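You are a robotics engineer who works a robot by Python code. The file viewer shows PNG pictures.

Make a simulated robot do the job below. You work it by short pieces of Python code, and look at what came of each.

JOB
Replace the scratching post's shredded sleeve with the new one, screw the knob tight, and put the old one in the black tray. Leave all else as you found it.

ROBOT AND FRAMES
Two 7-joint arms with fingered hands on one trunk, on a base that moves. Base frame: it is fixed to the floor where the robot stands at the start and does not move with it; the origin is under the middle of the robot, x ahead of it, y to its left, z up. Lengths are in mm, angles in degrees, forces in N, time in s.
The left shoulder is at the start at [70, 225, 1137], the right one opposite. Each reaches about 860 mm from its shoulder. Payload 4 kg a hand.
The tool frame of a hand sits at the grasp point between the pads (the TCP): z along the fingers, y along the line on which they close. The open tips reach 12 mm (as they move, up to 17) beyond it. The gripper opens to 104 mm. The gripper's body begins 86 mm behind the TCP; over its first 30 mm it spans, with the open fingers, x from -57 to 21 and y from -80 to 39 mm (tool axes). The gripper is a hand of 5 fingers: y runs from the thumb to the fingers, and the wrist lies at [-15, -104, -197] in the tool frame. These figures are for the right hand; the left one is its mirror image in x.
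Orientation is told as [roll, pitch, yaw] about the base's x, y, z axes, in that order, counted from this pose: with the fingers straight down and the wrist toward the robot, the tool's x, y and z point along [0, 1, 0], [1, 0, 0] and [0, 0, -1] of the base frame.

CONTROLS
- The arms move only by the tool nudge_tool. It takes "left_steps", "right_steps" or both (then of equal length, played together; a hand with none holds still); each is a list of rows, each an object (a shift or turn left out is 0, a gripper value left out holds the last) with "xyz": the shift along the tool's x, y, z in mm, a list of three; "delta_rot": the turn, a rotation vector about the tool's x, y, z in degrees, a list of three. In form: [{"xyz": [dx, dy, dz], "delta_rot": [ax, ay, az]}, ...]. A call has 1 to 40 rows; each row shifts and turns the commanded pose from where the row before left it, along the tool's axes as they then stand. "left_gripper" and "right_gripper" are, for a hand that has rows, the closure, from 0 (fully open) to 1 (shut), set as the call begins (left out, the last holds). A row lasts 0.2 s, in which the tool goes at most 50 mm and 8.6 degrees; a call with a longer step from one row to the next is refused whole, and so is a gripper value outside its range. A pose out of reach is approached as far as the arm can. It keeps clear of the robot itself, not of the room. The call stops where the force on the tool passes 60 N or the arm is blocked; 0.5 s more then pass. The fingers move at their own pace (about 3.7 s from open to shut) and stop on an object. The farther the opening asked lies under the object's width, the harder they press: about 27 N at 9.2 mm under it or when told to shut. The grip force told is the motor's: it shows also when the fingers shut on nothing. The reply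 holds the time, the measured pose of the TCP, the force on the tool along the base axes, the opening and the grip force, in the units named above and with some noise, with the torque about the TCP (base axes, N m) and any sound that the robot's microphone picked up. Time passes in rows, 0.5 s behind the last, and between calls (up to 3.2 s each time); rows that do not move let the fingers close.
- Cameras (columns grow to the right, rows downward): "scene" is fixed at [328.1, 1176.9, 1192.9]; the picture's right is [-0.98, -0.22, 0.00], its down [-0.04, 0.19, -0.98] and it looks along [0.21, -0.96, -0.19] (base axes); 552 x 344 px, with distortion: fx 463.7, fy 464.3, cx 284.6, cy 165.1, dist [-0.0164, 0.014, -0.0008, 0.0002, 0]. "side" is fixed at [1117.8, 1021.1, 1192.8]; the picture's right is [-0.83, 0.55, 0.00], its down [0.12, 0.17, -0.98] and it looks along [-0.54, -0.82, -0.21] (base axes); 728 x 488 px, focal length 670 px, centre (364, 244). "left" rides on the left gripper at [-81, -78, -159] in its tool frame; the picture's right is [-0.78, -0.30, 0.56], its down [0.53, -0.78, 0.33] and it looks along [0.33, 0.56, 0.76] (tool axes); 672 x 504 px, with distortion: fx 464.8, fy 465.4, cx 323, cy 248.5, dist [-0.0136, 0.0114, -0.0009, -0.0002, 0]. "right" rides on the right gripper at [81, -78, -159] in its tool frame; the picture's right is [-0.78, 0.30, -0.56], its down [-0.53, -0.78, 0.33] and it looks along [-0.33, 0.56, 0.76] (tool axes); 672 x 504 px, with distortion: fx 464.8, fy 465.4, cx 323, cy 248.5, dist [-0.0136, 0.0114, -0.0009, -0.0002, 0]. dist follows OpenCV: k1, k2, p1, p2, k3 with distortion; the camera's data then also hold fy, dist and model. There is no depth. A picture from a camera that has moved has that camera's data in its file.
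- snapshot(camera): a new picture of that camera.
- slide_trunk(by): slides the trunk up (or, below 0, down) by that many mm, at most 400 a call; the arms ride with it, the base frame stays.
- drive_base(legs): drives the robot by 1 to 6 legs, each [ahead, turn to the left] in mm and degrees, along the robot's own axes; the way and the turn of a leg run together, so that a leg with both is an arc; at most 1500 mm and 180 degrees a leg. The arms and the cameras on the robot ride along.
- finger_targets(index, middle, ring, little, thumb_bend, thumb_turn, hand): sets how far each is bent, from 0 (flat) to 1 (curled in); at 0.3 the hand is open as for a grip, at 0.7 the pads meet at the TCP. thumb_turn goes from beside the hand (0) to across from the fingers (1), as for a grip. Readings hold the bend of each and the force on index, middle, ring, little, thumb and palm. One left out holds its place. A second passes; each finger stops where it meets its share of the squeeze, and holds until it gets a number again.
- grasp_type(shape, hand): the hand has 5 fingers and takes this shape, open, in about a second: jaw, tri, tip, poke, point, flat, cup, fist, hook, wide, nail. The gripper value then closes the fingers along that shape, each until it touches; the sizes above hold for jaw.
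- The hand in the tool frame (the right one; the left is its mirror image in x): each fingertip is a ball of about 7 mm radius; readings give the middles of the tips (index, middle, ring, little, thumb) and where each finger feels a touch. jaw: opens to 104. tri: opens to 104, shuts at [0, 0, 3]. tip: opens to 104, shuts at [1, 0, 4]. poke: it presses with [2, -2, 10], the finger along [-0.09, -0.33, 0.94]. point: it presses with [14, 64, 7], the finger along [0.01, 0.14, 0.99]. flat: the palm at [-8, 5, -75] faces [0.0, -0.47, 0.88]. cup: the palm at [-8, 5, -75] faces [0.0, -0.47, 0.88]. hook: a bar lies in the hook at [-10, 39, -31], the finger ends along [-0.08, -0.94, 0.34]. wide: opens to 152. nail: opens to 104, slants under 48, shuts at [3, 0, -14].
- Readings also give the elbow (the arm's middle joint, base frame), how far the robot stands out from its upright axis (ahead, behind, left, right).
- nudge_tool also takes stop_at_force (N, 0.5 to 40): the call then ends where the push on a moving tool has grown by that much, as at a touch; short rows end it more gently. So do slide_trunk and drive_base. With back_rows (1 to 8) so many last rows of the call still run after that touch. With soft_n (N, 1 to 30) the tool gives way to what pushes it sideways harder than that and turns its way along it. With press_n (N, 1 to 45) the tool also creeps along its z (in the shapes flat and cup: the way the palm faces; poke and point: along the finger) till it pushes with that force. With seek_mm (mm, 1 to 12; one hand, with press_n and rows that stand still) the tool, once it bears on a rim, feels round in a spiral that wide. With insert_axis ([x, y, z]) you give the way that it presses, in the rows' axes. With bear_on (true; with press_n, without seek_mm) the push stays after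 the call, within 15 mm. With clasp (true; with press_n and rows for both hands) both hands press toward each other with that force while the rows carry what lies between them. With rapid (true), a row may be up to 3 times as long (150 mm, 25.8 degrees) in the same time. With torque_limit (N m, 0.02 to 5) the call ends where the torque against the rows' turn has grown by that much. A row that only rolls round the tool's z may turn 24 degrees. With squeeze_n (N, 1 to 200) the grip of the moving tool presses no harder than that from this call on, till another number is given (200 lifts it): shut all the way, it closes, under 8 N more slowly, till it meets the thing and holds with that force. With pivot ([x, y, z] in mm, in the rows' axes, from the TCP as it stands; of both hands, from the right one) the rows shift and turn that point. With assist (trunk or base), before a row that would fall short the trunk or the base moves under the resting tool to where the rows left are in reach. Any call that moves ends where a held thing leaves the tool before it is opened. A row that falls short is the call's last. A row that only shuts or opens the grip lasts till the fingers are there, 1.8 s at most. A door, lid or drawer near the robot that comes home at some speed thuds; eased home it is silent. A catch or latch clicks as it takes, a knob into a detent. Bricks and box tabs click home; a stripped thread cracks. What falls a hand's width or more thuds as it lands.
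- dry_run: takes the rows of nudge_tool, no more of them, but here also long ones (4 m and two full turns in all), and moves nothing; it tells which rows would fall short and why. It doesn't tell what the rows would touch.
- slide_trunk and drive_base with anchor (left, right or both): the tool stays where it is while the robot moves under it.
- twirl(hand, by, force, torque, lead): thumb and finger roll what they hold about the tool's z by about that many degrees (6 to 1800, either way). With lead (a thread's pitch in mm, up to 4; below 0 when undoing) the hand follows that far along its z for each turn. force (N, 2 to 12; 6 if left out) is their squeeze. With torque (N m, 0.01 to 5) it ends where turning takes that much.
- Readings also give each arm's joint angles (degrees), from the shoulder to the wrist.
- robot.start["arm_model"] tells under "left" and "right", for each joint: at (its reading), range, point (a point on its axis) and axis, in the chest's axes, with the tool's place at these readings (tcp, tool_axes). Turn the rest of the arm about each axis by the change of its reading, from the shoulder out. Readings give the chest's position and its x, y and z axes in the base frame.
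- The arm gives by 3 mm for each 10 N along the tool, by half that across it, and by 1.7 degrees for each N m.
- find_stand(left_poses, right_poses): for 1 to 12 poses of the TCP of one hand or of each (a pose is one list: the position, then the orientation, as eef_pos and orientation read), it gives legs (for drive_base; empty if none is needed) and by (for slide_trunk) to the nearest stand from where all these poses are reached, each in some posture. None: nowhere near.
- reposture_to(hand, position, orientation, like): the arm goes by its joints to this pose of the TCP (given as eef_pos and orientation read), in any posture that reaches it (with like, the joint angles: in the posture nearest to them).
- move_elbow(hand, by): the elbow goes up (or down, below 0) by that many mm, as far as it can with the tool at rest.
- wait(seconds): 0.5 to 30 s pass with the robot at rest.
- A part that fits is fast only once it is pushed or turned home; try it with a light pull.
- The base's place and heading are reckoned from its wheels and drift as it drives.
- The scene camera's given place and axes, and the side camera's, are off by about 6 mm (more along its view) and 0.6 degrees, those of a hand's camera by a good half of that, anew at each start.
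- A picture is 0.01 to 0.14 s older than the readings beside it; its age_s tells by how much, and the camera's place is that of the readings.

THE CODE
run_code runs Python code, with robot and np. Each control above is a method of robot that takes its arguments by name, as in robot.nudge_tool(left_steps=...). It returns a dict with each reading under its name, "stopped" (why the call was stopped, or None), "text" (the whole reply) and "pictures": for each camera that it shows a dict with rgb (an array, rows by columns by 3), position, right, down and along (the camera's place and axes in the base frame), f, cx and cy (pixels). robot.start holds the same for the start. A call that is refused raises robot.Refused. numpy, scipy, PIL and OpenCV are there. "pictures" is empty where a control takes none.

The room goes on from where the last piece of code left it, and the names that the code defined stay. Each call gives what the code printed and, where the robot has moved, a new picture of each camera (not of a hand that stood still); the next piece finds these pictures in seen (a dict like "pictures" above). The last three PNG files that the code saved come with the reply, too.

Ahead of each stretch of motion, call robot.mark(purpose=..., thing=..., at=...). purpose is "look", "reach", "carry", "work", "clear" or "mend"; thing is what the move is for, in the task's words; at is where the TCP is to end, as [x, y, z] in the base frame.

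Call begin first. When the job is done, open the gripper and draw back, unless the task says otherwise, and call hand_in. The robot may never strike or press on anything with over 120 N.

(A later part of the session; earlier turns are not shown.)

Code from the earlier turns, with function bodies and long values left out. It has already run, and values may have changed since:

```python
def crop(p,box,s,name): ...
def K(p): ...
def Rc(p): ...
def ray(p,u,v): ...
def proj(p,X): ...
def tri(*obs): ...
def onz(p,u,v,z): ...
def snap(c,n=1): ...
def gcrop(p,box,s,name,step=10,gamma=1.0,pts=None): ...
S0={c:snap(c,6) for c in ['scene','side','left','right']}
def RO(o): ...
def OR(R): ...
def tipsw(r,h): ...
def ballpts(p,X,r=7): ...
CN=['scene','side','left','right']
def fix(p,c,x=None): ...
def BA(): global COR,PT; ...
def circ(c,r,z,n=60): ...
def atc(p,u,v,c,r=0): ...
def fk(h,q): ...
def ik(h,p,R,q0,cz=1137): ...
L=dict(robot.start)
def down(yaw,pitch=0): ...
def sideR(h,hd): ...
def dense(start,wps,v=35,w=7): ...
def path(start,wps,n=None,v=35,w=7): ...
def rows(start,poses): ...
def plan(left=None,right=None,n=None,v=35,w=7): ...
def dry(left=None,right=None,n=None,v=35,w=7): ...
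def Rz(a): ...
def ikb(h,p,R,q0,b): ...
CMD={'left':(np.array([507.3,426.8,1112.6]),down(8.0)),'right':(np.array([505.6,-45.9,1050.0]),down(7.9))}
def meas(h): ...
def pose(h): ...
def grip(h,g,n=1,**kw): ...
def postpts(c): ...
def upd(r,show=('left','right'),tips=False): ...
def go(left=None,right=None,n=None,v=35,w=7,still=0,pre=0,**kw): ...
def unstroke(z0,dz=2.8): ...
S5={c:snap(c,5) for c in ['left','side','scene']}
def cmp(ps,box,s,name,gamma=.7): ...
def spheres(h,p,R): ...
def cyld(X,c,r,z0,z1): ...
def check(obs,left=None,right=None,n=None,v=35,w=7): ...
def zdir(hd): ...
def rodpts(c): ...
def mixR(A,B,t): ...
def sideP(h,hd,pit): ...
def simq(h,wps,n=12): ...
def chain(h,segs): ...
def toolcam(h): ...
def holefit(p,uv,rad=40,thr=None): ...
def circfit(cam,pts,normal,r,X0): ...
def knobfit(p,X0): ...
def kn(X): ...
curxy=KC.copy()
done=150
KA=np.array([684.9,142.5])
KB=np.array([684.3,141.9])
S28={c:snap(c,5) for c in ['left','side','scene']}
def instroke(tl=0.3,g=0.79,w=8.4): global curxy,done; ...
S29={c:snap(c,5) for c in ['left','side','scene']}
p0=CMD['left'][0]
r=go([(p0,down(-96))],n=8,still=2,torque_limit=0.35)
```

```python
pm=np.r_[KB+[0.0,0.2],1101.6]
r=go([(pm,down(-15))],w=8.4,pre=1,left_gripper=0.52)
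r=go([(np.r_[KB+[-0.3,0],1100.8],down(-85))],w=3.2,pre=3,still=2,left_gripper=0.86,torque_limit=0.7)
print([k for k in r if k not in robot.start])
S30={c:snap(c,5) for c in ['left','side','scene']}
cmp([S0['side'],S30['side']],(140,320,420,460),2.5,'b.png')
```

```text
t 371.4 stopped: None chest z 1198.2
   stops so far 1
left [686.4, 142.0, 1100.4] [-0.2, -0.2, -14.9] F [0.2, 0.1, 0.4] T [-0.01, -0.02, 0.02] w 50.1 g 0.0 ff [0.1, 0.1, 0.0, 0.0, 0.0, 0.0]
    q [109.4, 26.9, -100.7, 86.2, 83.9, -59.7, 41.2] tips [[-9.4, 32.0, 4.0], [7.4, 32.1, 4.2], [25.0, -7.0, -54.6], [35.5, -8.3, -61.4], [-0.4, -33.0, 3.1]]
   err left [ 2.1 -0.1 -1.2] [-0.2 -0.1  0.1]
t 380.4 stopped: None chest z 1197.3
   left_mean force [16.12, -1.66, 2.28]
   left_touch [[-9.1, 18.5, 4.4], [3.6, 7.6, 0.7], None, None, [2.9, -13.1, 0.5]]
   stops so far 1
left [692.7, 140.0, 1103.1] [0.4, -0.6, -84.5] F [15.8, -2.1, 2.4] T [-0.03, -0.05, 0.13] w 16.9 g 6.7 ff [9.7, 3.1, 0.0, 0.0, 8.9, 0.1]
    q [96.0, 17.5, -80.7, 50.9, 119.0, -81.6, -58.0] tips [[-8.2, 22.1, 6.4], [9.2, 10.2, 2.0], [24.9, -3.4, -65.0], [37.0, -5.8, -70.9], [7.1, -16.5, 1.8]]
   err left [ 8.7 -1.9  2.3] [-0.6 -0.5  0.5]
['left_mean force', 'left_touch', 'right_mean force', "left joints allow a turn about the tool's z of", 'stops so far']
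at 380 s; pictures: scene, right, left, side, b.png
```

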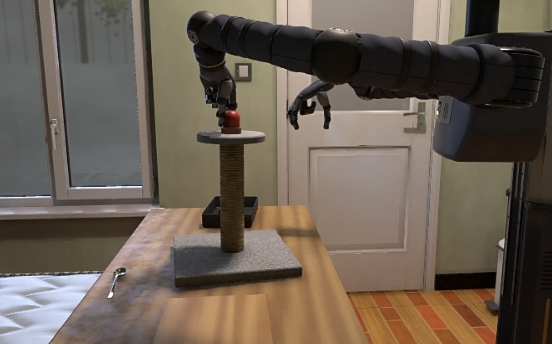

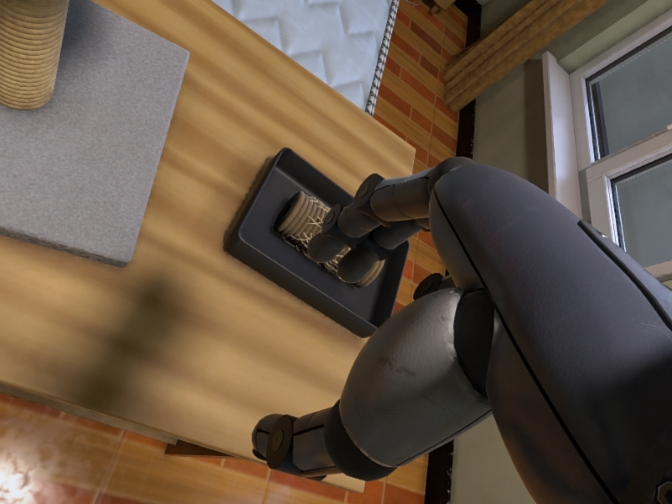

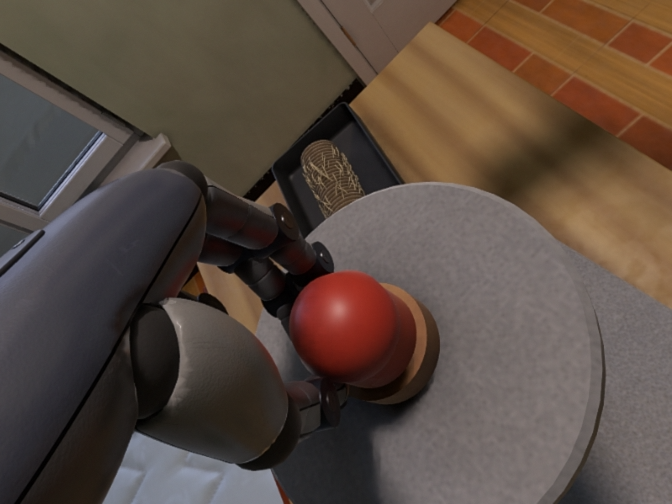

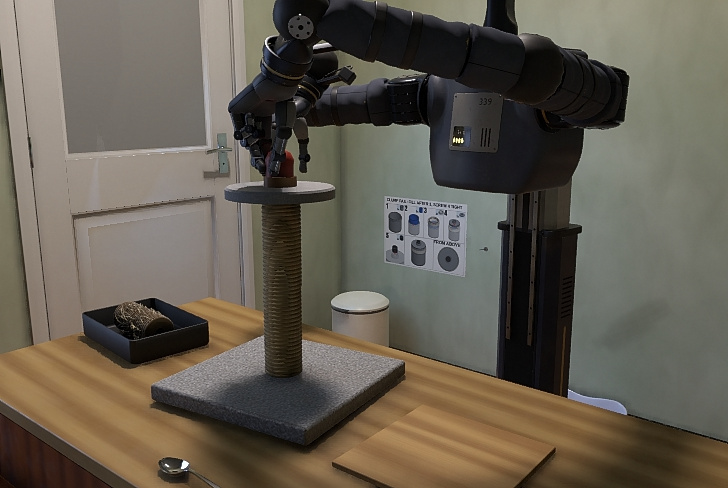

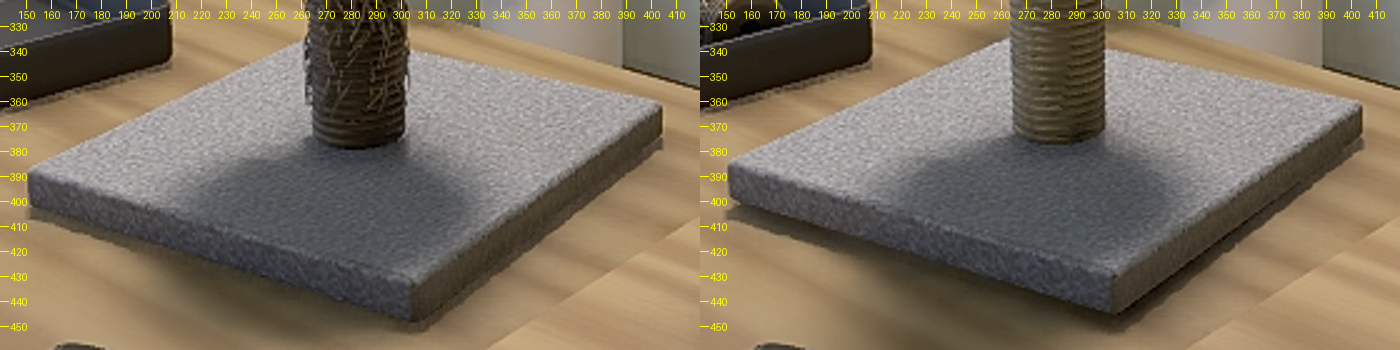

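```python
robot.mark(purpose='mend',thing='knob',at=[684,142,1101])
for g in (0.76,0.68,0.5):
    r=grip('left',g)
S31={c:snap(c,6) for c in ['left','side','scene']}
cmp([S0['side'],S31['side']],(140,320,420,460),2.5,'b.png')
cmp([S0['side'],S31['side']],(215,125,345,225),5,'a.png')
cmp([S5['left'],S31['left']],(240,220,440,470),3,'c.png')
```

```text
t 382.2 stopped: None chest z 1197.1
   left_mean force [8.1, 0.56, -1.87]
   left_touch [None, [5.6, 12.5, 2.1], None, None, [5.7, -18.5, 2.6]]
   stops so far 1
left [692.8, 140.2, 1101.6] [0.7, -0.7, -84.7] F [5.1, 0.3, -0.3] T [0.01, 0.01, -0.06] w 25.1 g 0.2 ff [0.0, 2.3, 0.1, 0.0, 4.4, 0.0]
    q [96.0, 17.2, -80.5, 50.4, 118.9, -81.8, -58.3] tips [[-7.3, 24.9, 6.4], [9.3, 17.2, 2.8], [24.9, -3.4, -65.0], [37.0, -5.8, -70.9], [9.0, -22.8, 1.7]]
t 383.5 stopped: None chest z 1197.2
   left_mean force [3.09, 2.89, -0.18]
   left_touch [[-8.8, 18.7, 3.5], None, None, None, [-4.1, -21.4, 2.2]]
   stops so far 1
left [692.5, 141.2, 1102.5] [0.8, -0.7, -84.8] F [0.5, 4.2, 0.4] T [-0.02, 0.0, -0.06] w 36.9 g 8.8 ff [0.4, 0.1, 0.0, 0.0, 3.6, 0.0]
    q [96.0, 17.1, -80.4, 50.1, 118.9, -81.9, -58.7] tips [[-8.5, 24.4, 3.4], [9.2, 23.7, 3.6], [24.6, -7.4, -57.7], [37.3, -8.1, -62.6], [-4.6, -27.3, 3.4]]
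t 384.6 stopped: None chest z 1197.2
   left_mean force [-0.52, 1.44, -0.54]
   stops so far 1
left [691.6, 139.1, 1104.1] [0.7, -0.7, -84.7] F [-0.4, -0.6, -0.2] T [0.02, -0.01, -0.01] w 51.9 g 0.1 ff [0.0, 0.0, 0.1, 0.1, 0.0, 0.0]
    q [96.0, 17.1, -80.5, 50.2, 118.9, -81.9, -58.4] tips [[-9.0, 32.7, 3.9], [8.6, 33.2, 4.4], [25.0, -6.9, -55.2], [35.6, -7.8, -62.1], [-0.1, -34.2, 3.5]]
at 385 s; pictures: scene, left, side, b.png, a.png, c.png
```

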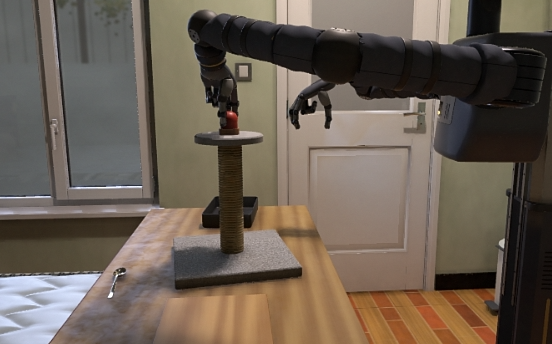

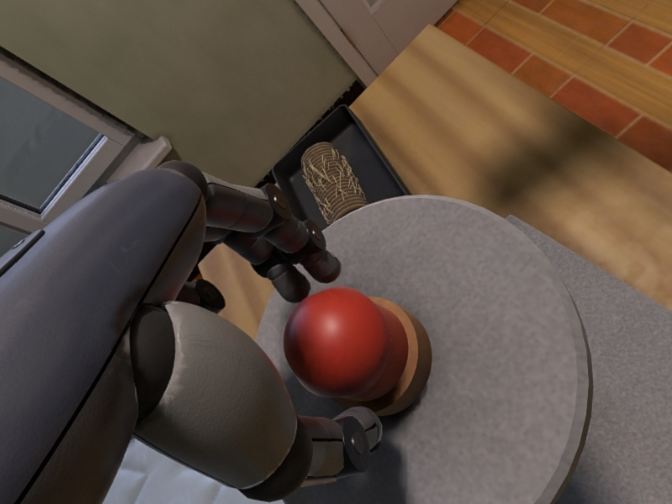

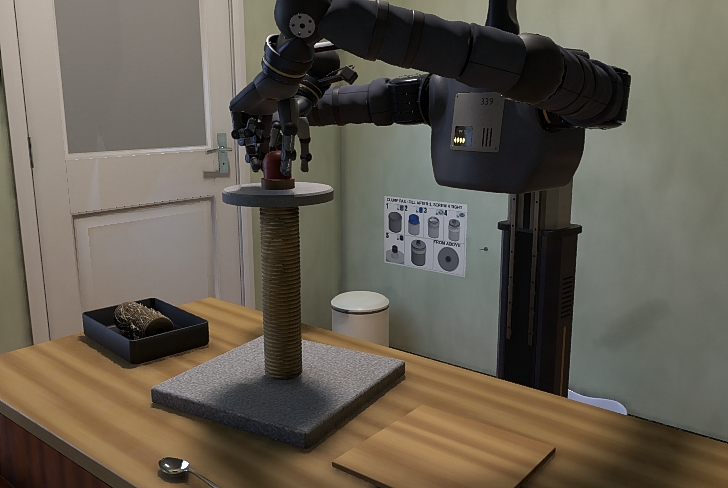

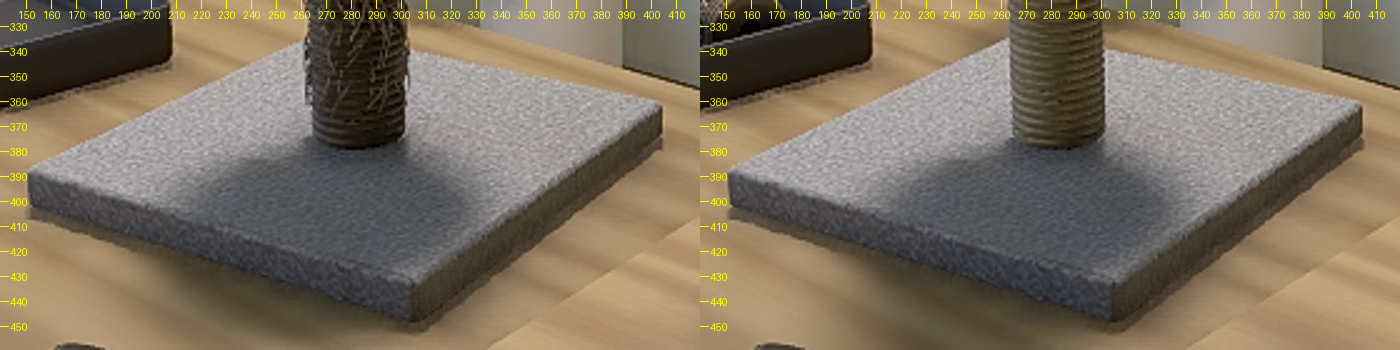

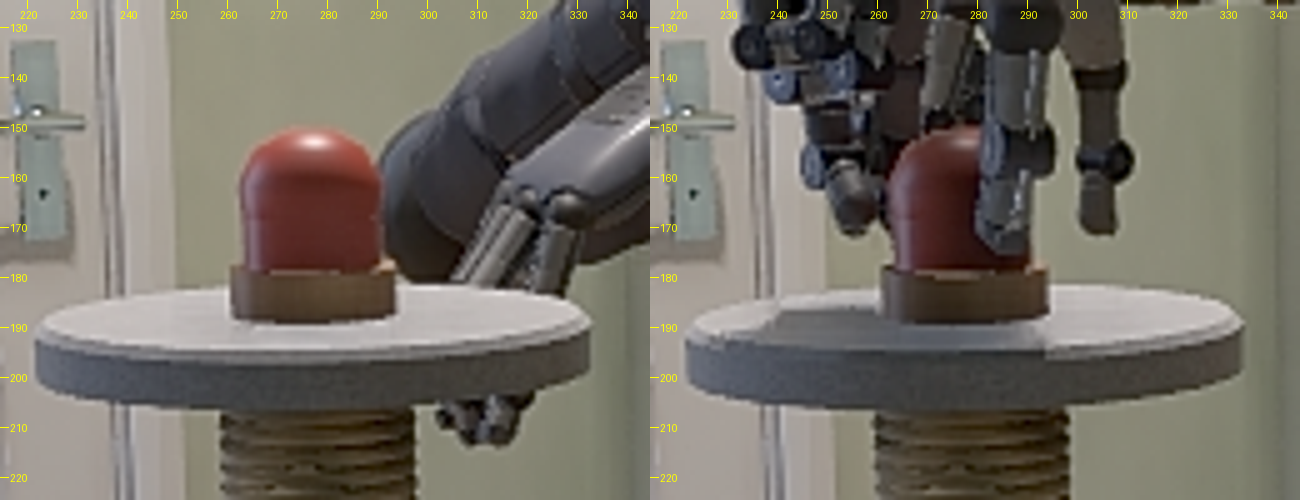

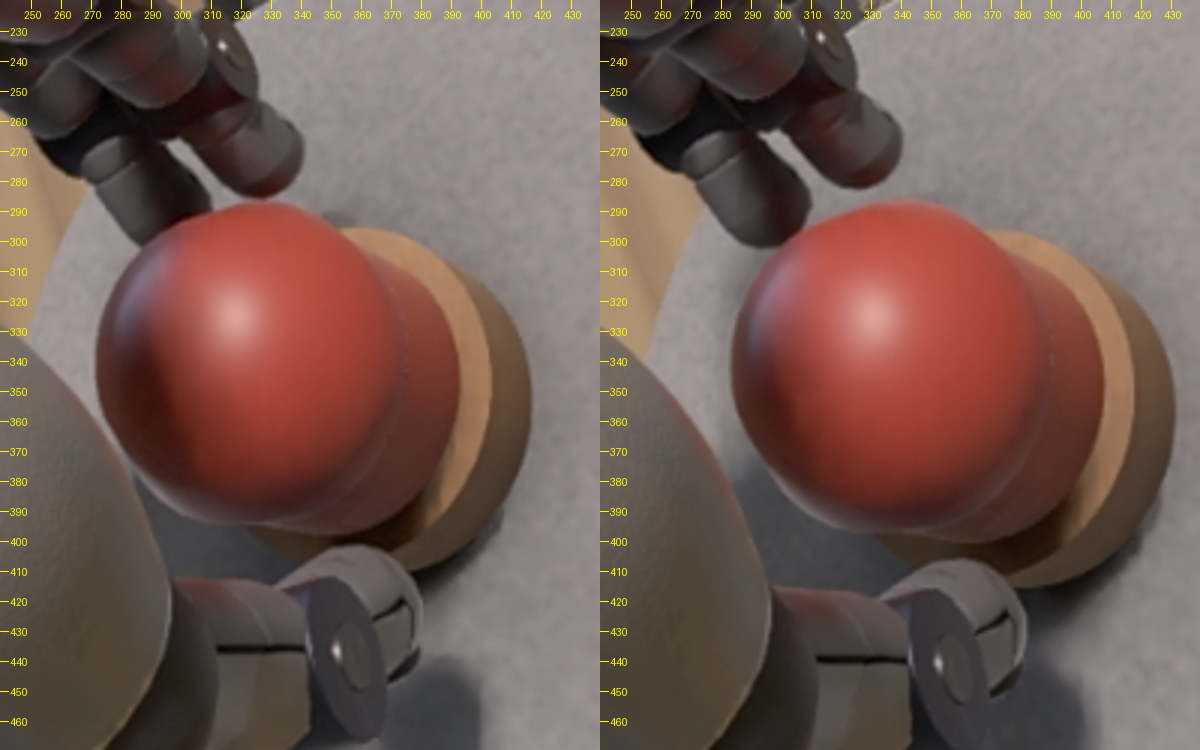

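```python
CMD['left']=(np.array([692.0,140.0,1103.0]),RO([0.7,-0.5,-84.8]))
pm=np.array([684.6,142.0,1101.8])
r=go([(pm,down(-75)),(pm,down(-40))],w=8)
S32=snap('left',2); cmp([S5['left'],S32],(240,220,440,470),3,'c.png')
r=grip('left',0.82,n=3)
```

```text
t 386.6 stopped: None chest z 1198.0
   stops so far 1
left [679.5, 143.4, 1101.1] [-0.3, 0.5, -40.1] F [0.3, 0.3, -0.3] T [-0.03, 0.01, 0.01] w 52.3 g 0.1 ff [0.0, 0.1, 0.0, 0.0, 0.0, 0.0]
    q [103.0, 29.4, -92.2, 80.7, 98.3, -59.5, 4.1] tips [[-9.0, 32.7, 3.9], [8.6, 33.2, 4.4], [25.0, -6.9, -55.2], [35.6, -7.8, -62.1], [-0.1, -34.2, 3.5]]
   err left [-5.1  1.4 -0.7] [ 0.1  0.6 -0.1]
t 388.1 stopped: None chest z 1197.1
   left_mean force [2.51, -2.38, 0.05]
   left_touch [[-5.6, 20.2, 3.0], [7.8, 23.8, 4.8], None, None, [0.7, -15.0, 2.3]]
   stops so far 1
left [680.0, 141.8, 1101.0] [-0.2, 0.5, -40.1] F [2.8, -4.1, 0.6] T [-0.02, -0.03, 0.03] w 31.1 g 27.0 ff [13.4, 14.9, 0.0, 0.0, 21.2, 0.1]
    q [102.9, 29.3, -92.1, 80.7, 98.2, -59.4, 4.1] tips [[-8.6, 23.8, 4.7], [9.1, 26.9, 2.8], [25.1, -5.0, -62.5], [36.6, -7.0, -67.9], [-0.8, -19.8, 3.0]]
at 388 s; pictures: scene, left, side, c.png
```

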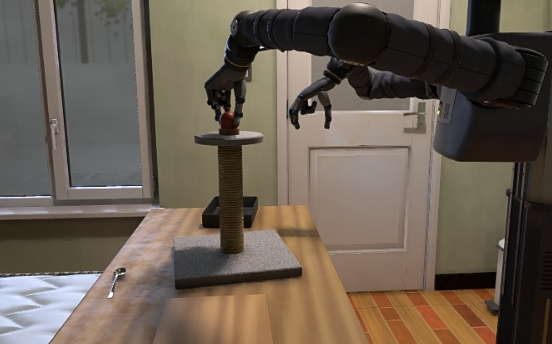

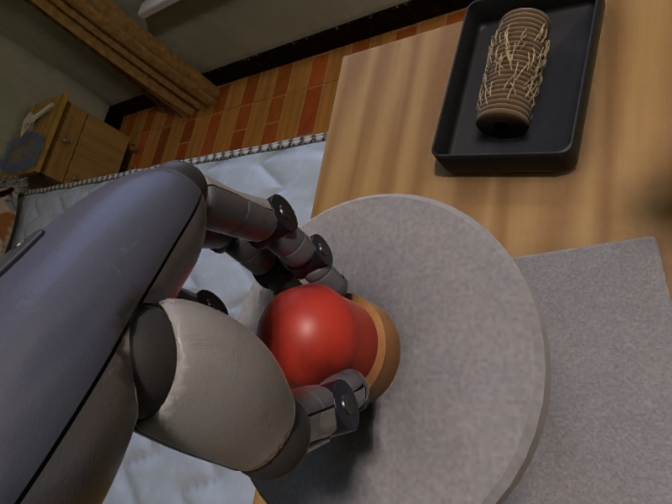

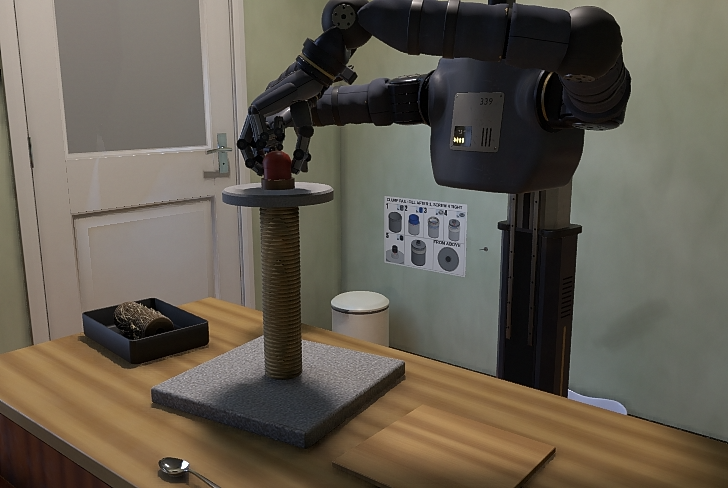

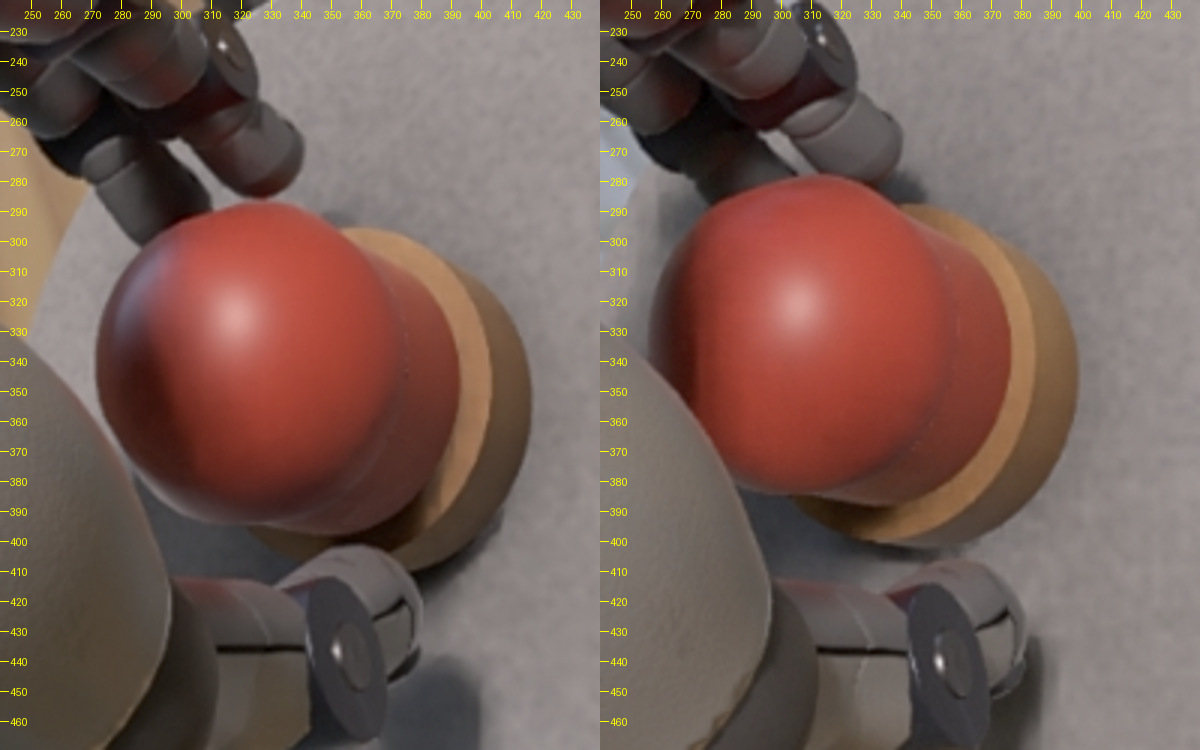

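```python
CMD['left']=(np.array([679.4,142.8,1101.0]),RO([-0.3,0.5,-40.1]))
r=go([(pm,down(-40))],n=4,left_gripper=0.56)
r=grip('left',0.82,n=3)
```

```text
t 389.8 stopped: None chest z 1197.5
   stops so far 1
left [682.1, 142.7, 1099.1] [0.1, 0.2, -40.2] F [-0.5, -0.1, -0.6] T [-0.01, -0.03, 0.01] w 46.1 g 0.1 ff [0.0, 0.0, 0.0, 0.0, 0.1, 0.0]
    q [102.6, 29.0, -92.1, 80.2, 97.7, -59.1, 3.8] tips [[-9.0, 29.4, 3.9], [8.9, 30.0, 4.3], [25.4, -7.7, -57.6], [36.2, -7.0, -63.2], [0.2, -31.2, 3.3]]
   err left [-2.5  0.7 -2.7] [ 0.2  0.1 -0.2]
t 391.8 stopped: None chest z 1198.4
   left_mean force [0.82, -1.21, 0.24]
   left_touch [[-6.8, 19.1, 3.5], [6.8, 20.0, 4.1], None, None, [0.6, -18.1, 2.3]]
   stops so far 1
left [682.9, 141.6, 1099.0] [0.1, 0.2, -40.3] F [1.4, -2.3, 0.6] T [-0.05, -0.01, -0.03] w 27.6 g 26.8 ff [12.8, 13.3, 0.0, 0.1, 24.3, 0.0]
    q [102.6, 29.0, -92.1, 80.2, 97.7, -59.1, 3.8] tips [[-9.8, 22.3, 4.2], [9.4, 23.7, 3.3], [25.4, -4.7, -65.3], [36.2, -5.9, -70.2], [0.0, -23.1, 2.8]]
at 392 s; pictures: scene, left, side
```

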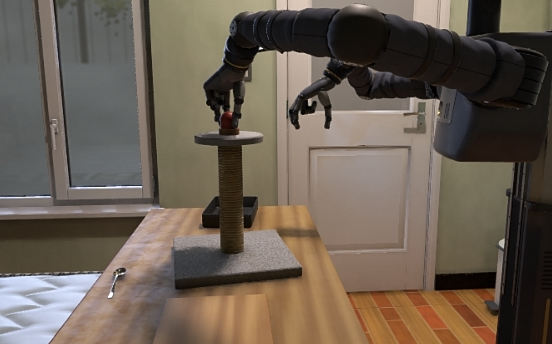

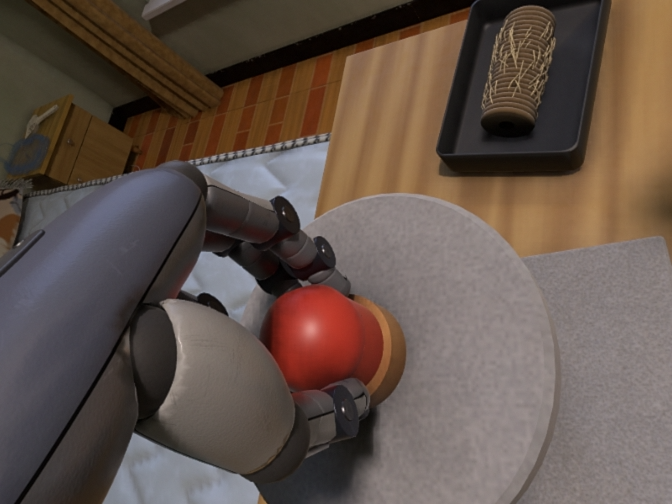

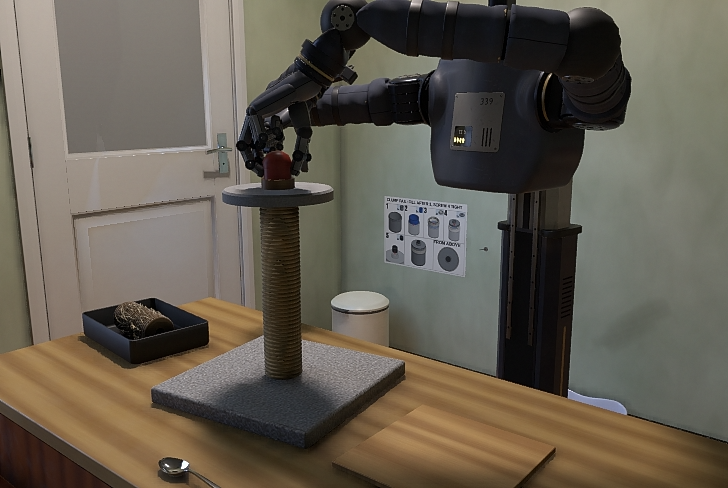

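```python
robot.mark(purpose='work',thing='knob',at=[684,142,1100])
pm2=pm+[0.4,-0.4,0]; hist=[]
for y in range(-44,-69,-4):
    r=go([(pm2,down(y))],n=2)
    t=r['left_wrist_torque'][2]; hist.append(t)
    if t>=0.6 or np.linalg.norm(r['left_contact_force'][:2])>7 or (len(hist)>=3 and t<hist[-3]+0.02): break
print(hist)
```

```text
t 392.5 stopped: None chest z 1198.7
   left_touch [[-7.1, 18.9, 3.7], [7.2, 20.9, 3.7], None, None, [-2.1, -18.0, 1.6]]
   stops so far 1
left [684.0, 141.6, 1098.9] [0.1, 0.3, -44.0] F [-0.6, -1.0, -2.7] T [-0.01, 0.01, 0.05] w 27.8 g 26.5 ff [12.6, 13.0, 0.0, 0.0, 24.7, 0.0]
    q [101.6, 28.5, -90.6, 78.2, 100.1, -60.1, -2.0] tips [[-9.8, 22.3, 4.2], [9.4, 23.5, 4.2], [25.4, -4.7, -65.3], [37.3, -4.4, -69.7], [-2.1, -22.7, 2.5]]
   err left [-1.   0.  -2.9] [ 0.3  0.1 -0. ]
t 393.1 stopped: None chest z 1198.7
   left_touch [[-6.5, 19.0, 4.1], [7.1, 19.2, 4.1], None, None, [-2.8, -19.2, 3.1]]
   stops so far 1
left [684.1, 142.4, 1099.2] [0.1, 0.3, -47.8] F [0.9, 0.0, -1.7] T [0.04, -0.01, 0.24] w 27.4 g 26.5 ff [12.2, 14.1, 0.1, 0.0, 24.3, 0.0]
    q [100.5, 28.1, -89.1, 76.3, 102.3, -61.4, -7.8] tips [[-9.1, 22.1, 4.1], [9.4, 23.5, 4.2], [24.8, -3.4, -65.0], [37.3, -4.4, -69.7], [-2.9, -23.3, 3.1]]
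   err left [-0.9  0.8 -2.6] [0.3 0.1 0.2]
t 393.8 stopped: None chest z 1198.7
   left_touch [[-6.9, 19.1, 4.5], [7.5, 19.0, 4.8], None, None, [-3.7, -19.2, 2.6]]
   stops so far 1
left [684.0, 142.9, 1100.3] [0.1, 0.3, -51.6] F [0.8, -0.1, -2.0] T [-0.04, -0.04, 0.36] w 27.9 g 26.0 ff [12.0, 15.4, 0.0, 0.0, 25.1, 0.0]
    q [99.5, 27.6, -87.6, 74.4, 104.3, -62.9, -13.5] tips [[-9.1, 22.1, 4.1], [8.3, 21.9, 4.1], [24.8, -3.4, -65.0], [37.3, -4.4, -69.7], [-4.9, -23.4, 3.0]]
   err left [-1.   1.3 -1.5] [0.3 0.1 0.4]
t 394.6 stopped: None chest z 1197.2
   left_touch [[-7.3, 18.8, 3.9], [7.9, 18.8, 3.8], None, None, [-4.3, -18.2, 1.6]]
   stops so far 1
left [683.9, 143.0, 1100.4] [-0.1, 0.3, -55.5] F [0.2, -0.8, -5.0] T [-0.02, -0.01, 0.44] w 27.9 g 26.6 ff [12.7, 15.4, 0.0, 0.0, 25.0, 0.1]
    q [98.6, 27.1, -86.2, 72.4, 106.4, -64.6, -19.1] tips [[-7.7, 23.0, 4.0], [9.8, 22.7, 4.2], [24.8, -3.4, -65.0], [37.3, -4.4, -69.7], [-4.9, -23.4, 3.0]]
   err left [-1.1  1.4 -1.4] [0.2 0.3 0.5]
t 395.2 stopped: None chest z 1197.2
   left_touch [[-6.8, 19.6, 4.2], [7.8, 19.3, 3.6], None, None, [-2.9, -17.8, 2.1]]
   stops so far 1
left [684.5, 144.3, 1099.9] [0.0, -0.1, -59.0] F [-0.8, -1.4, -4.8] T [-0.06, -0.09, 0.58] w 27.8 g 26.5 ff [14.4, 17.0, 0.0, 0.0, 27.8, 0.0]
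    q [97.7, 26.5, -84.8, 70.5, 108.0, -66.2, -24.1] tips [[-8.3, 22.4, 6.0], [10.7, 22.3, 4.1], [24.8, -3.4, -65.0], [37.3, -4.4, -69.7], [-3.4, -22.0, 2.9]]
   err left [-0.5  2.7 -1.9] [-0.1 -0.1  1. ]
t 396.0 stopped: None chest z 1197.3
   left_touch [[-9.2, 17.2, 3.3], [5.1, 14.9, 4.6], None, None, [14.7, -9.8, -9.0]]
   stops so far 1
left [688.9, 142.4, 1099.2] [0.0, 0.0, -63.7] F [12.7, -3.2, -2.9] T [-0.19, 0.09, 0.06] w 24.5 g 21.9 ff [13.4, 10.1, 0.0, 0.1, 17.0, 0.0]
    q [96.8, 25.2, -83.2, 67.2, 110.2, -68.7, -30.7] tips [[-9.9, 19.7, 3.7], [8.2, 18.0, 2.8], [24.8, -3.4, -65.0], [37.3, -4.4, -69.7], [18.3, -7.6, -4.6]]
   err left [ 3.9  0.8 -2.6] [-0.  -0.   0.3]
[0.05, 0.24, 0.36, 0.44, 0.58, 0.06]
at 396 s; pictures: scene, left, side
```

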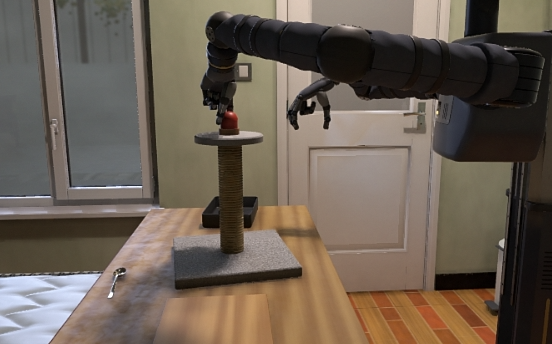

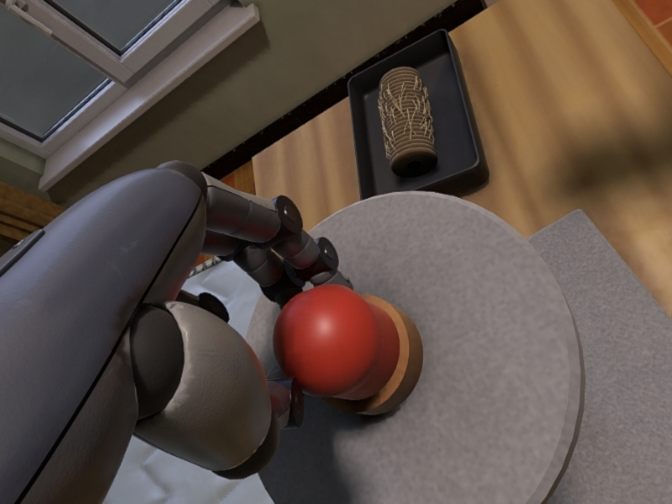

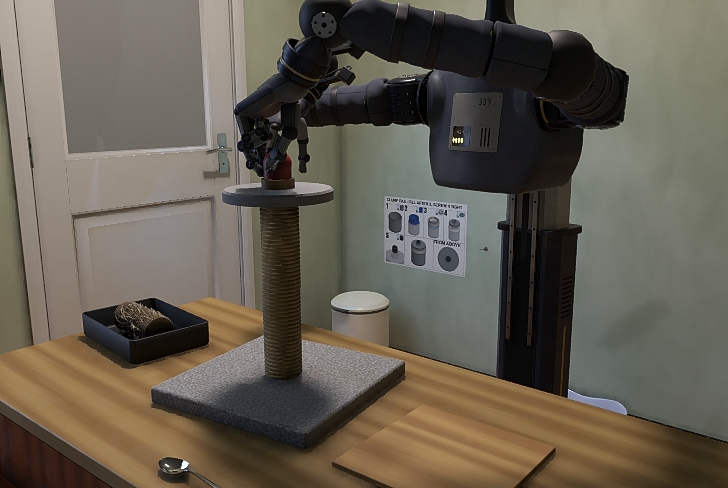

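```python
print([l for l in r['text'].split('\n') if 'sound' in l.lower() or 'heard' in l.lower()])
robot.mark(purpose='clear',thing='knob',at=[530,330,1130])
r=grip('left',0.72)
r=grip('left',0.35)
if np.linalg.norm(r['left_contact_force'])<2.5:
    p0=CMD['left'][0].copy()
    wl=[(p0+[0,0,55],None),([620,230,1160],down(-35)),([530,335,1130],down(0))]
    d=dry(wl)
    if 'every row' in d['text']: r=go(wl,left_gripper=0.0)
S33={c:snap(c,6) for c in CN}
cmp([S0['side'],S33['side']],(140,135,420,460),2.6,'a.png')
cmp([S0['side'],S33['side']],(240,135,315,215),9,'b.png')
cmp([S0['scene'],S33['scene']],(95,100,330,344),3,'c.png')
```

```text
[]
t 397.5 stopped: None chest z 1197.9
   left_mean force [7.69, 0.38, -1.17]
   left_touch [None, [5.4, 16.9, 2.0], None, None, [13.1, -11.9, -4.9]]
   stops so far 1
left [687.9, 143.6, 1100.4] [0.1, -0.2, -63.7] F [5.6, 2.2, 0.0] T [-0.06, -0.03, 0.04] w 30.2 g 0.0 ff [0.1, 2.6, 0.0, 0.1, 3.4, 0.1]
    q [96.7, 24.9, -82.9, 66.7, 110.1, -68.9, -31.1] tips [[-10.8, 25.1, 3.6], [8.3, 20.8, 2.6], [24.8, -3.4, -65.0], [37.3, -4.4, -69.7], [17.1, -14.2, -2.7]]
t 399.0 stopped: None chest z 1198.5
   left_mean force [1.37, 0.46, -0.24]
   stops so far 1
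left [687.7, 143.0, 1101.3] [0.1, -0.2, -63.8] F [0.7, 0.4, -0.8] T [0.01, -0.03, -0.01] w 67.2 g 0.0 ff [0.1, 0.1, 0.1, 0.0, 0.0, 0.0]
    q [96.7, 24.7, -82.9, 66.3, 110.2, -69.0, -31.2] tips [[-9.1, 40.6, 3.9], [9.8, 41.1, 4.0], [24.9, -6.4, -55.7], [35.7, -9.1, -61.6], [0.3, -42.3, 3.3]]
13 rows: every row is in reach
left fingertips at the last pose, as now bent (base frame): [[570.0, 327.0, 1126.0], [570.0, 345.0, 1126.0], [522.0, 361.0, 1187.0], [520.0, 372.0, 1193.0], [487.0, 336.0, 1128.0]]
t 402.0 stopped: None chest z 1198.9
   stops so far 1
left [528.6, 336.3, 1132.8] [-0.1, 0.0, 0.0] F [0.4, 0.0, 0.1] T [-0.03, -0.01, 0.0] w 103.4 g 0.1 ff [0.0, 0.0, 0.0, 0.0, 0.1, 0.1]
    q [114.0, 67.4, -92.7, 118.4, 81.8, -76.0, 45.2] tips [[-8.9, 57.7, 2.6], [9.5, 59.2, 4.1], [24.9, -6.4, -55.7], [36.3, -7.1, -61.3], [0.1, -60.0, 1.0]]
   err left [-1.4  1.3  2.8] [-0.1 -0.  -0. ]
at 402 s; pictures: scene, right, left, side, a.png, b.png, c.png
```

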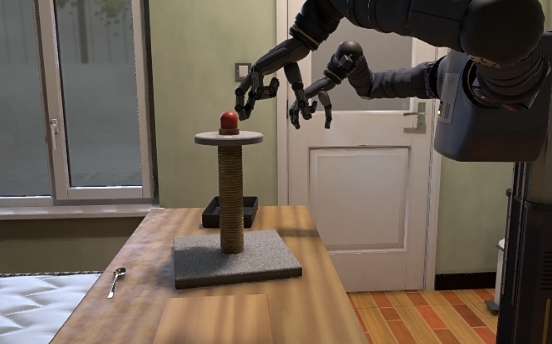

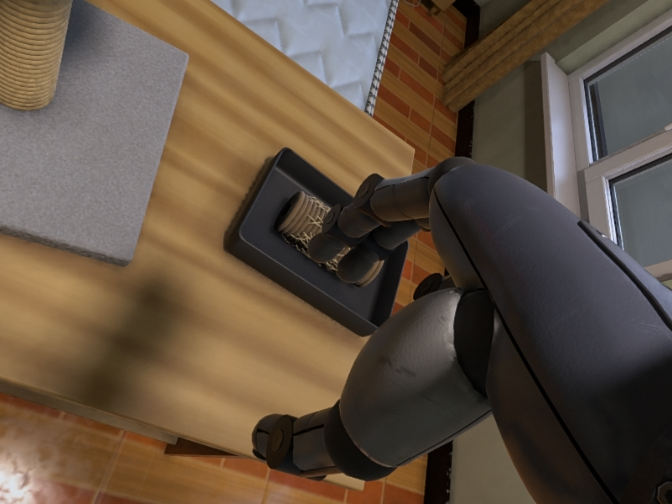

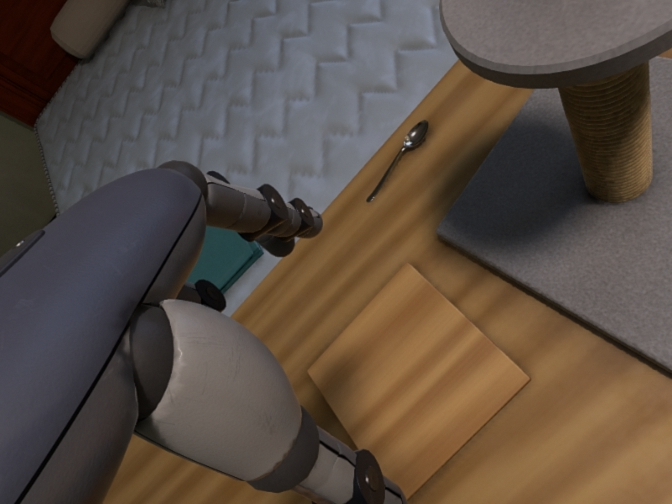

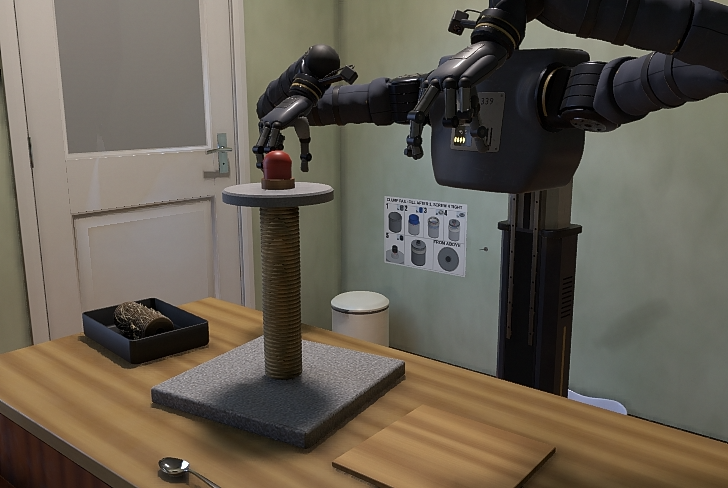

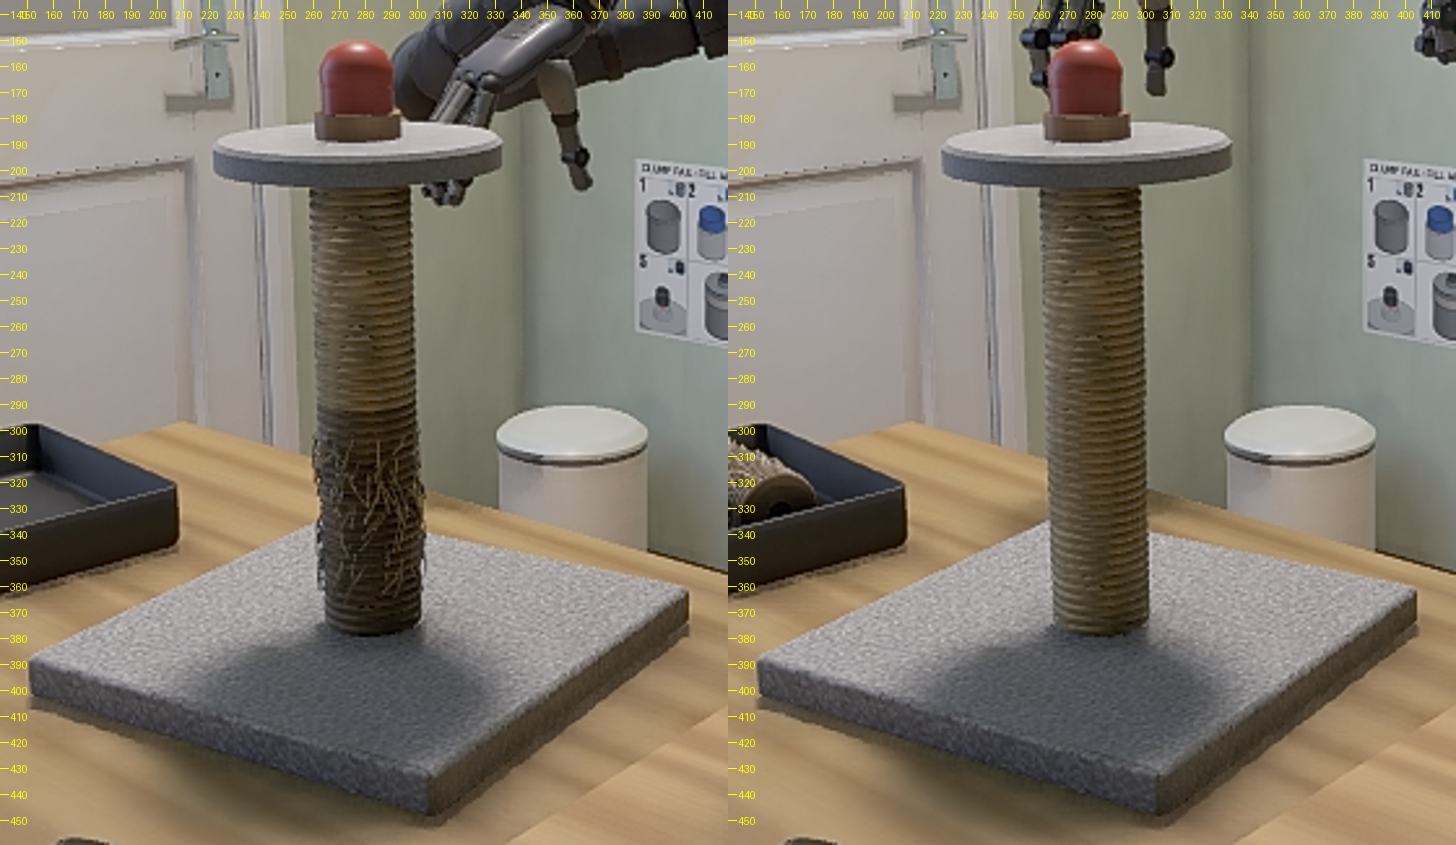

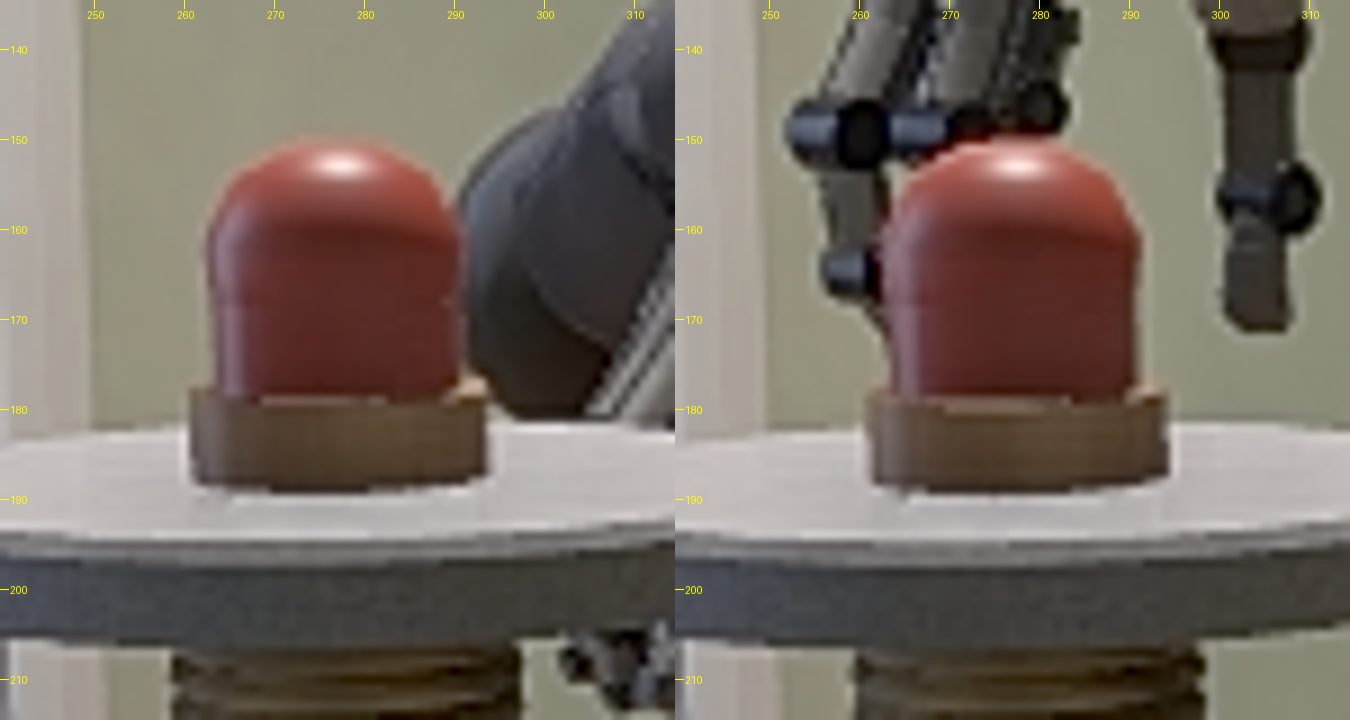

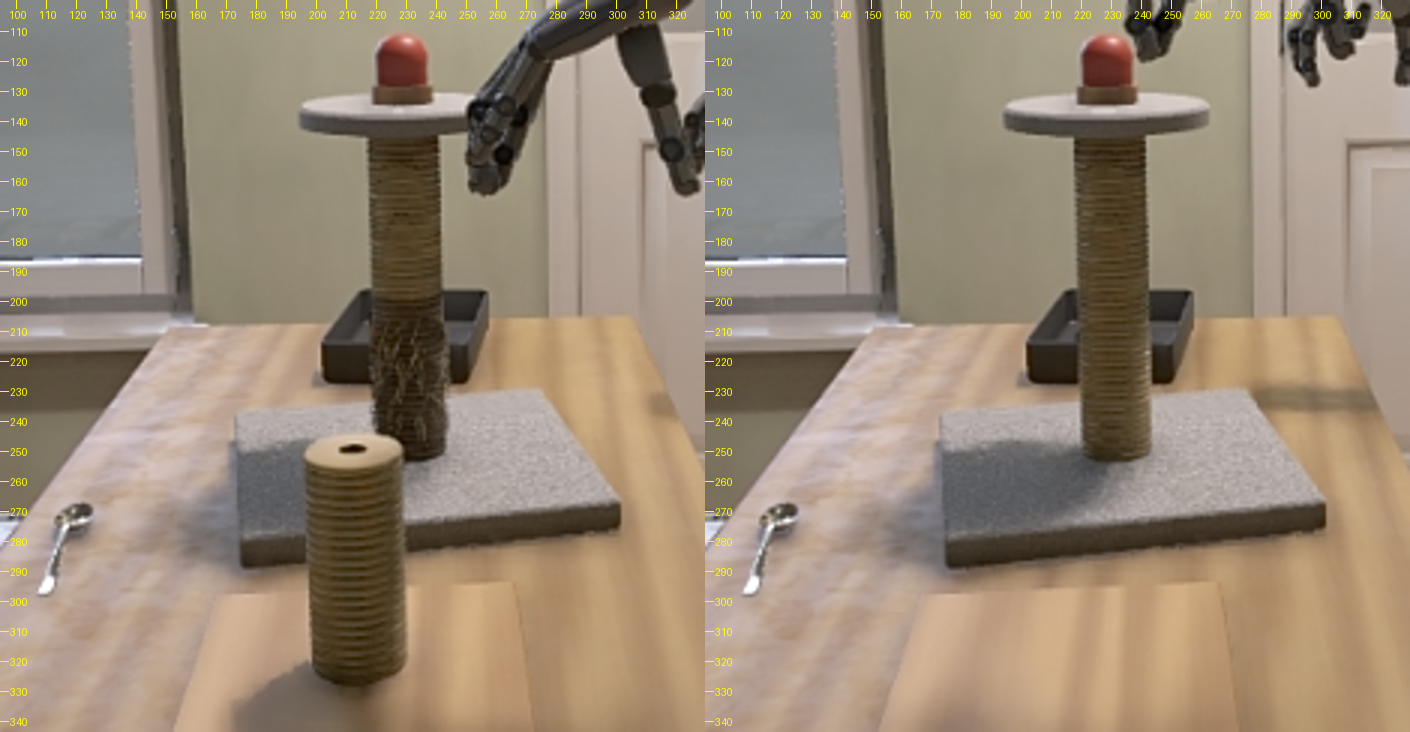

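Request:
hand_in()

```text
Handed in.
```

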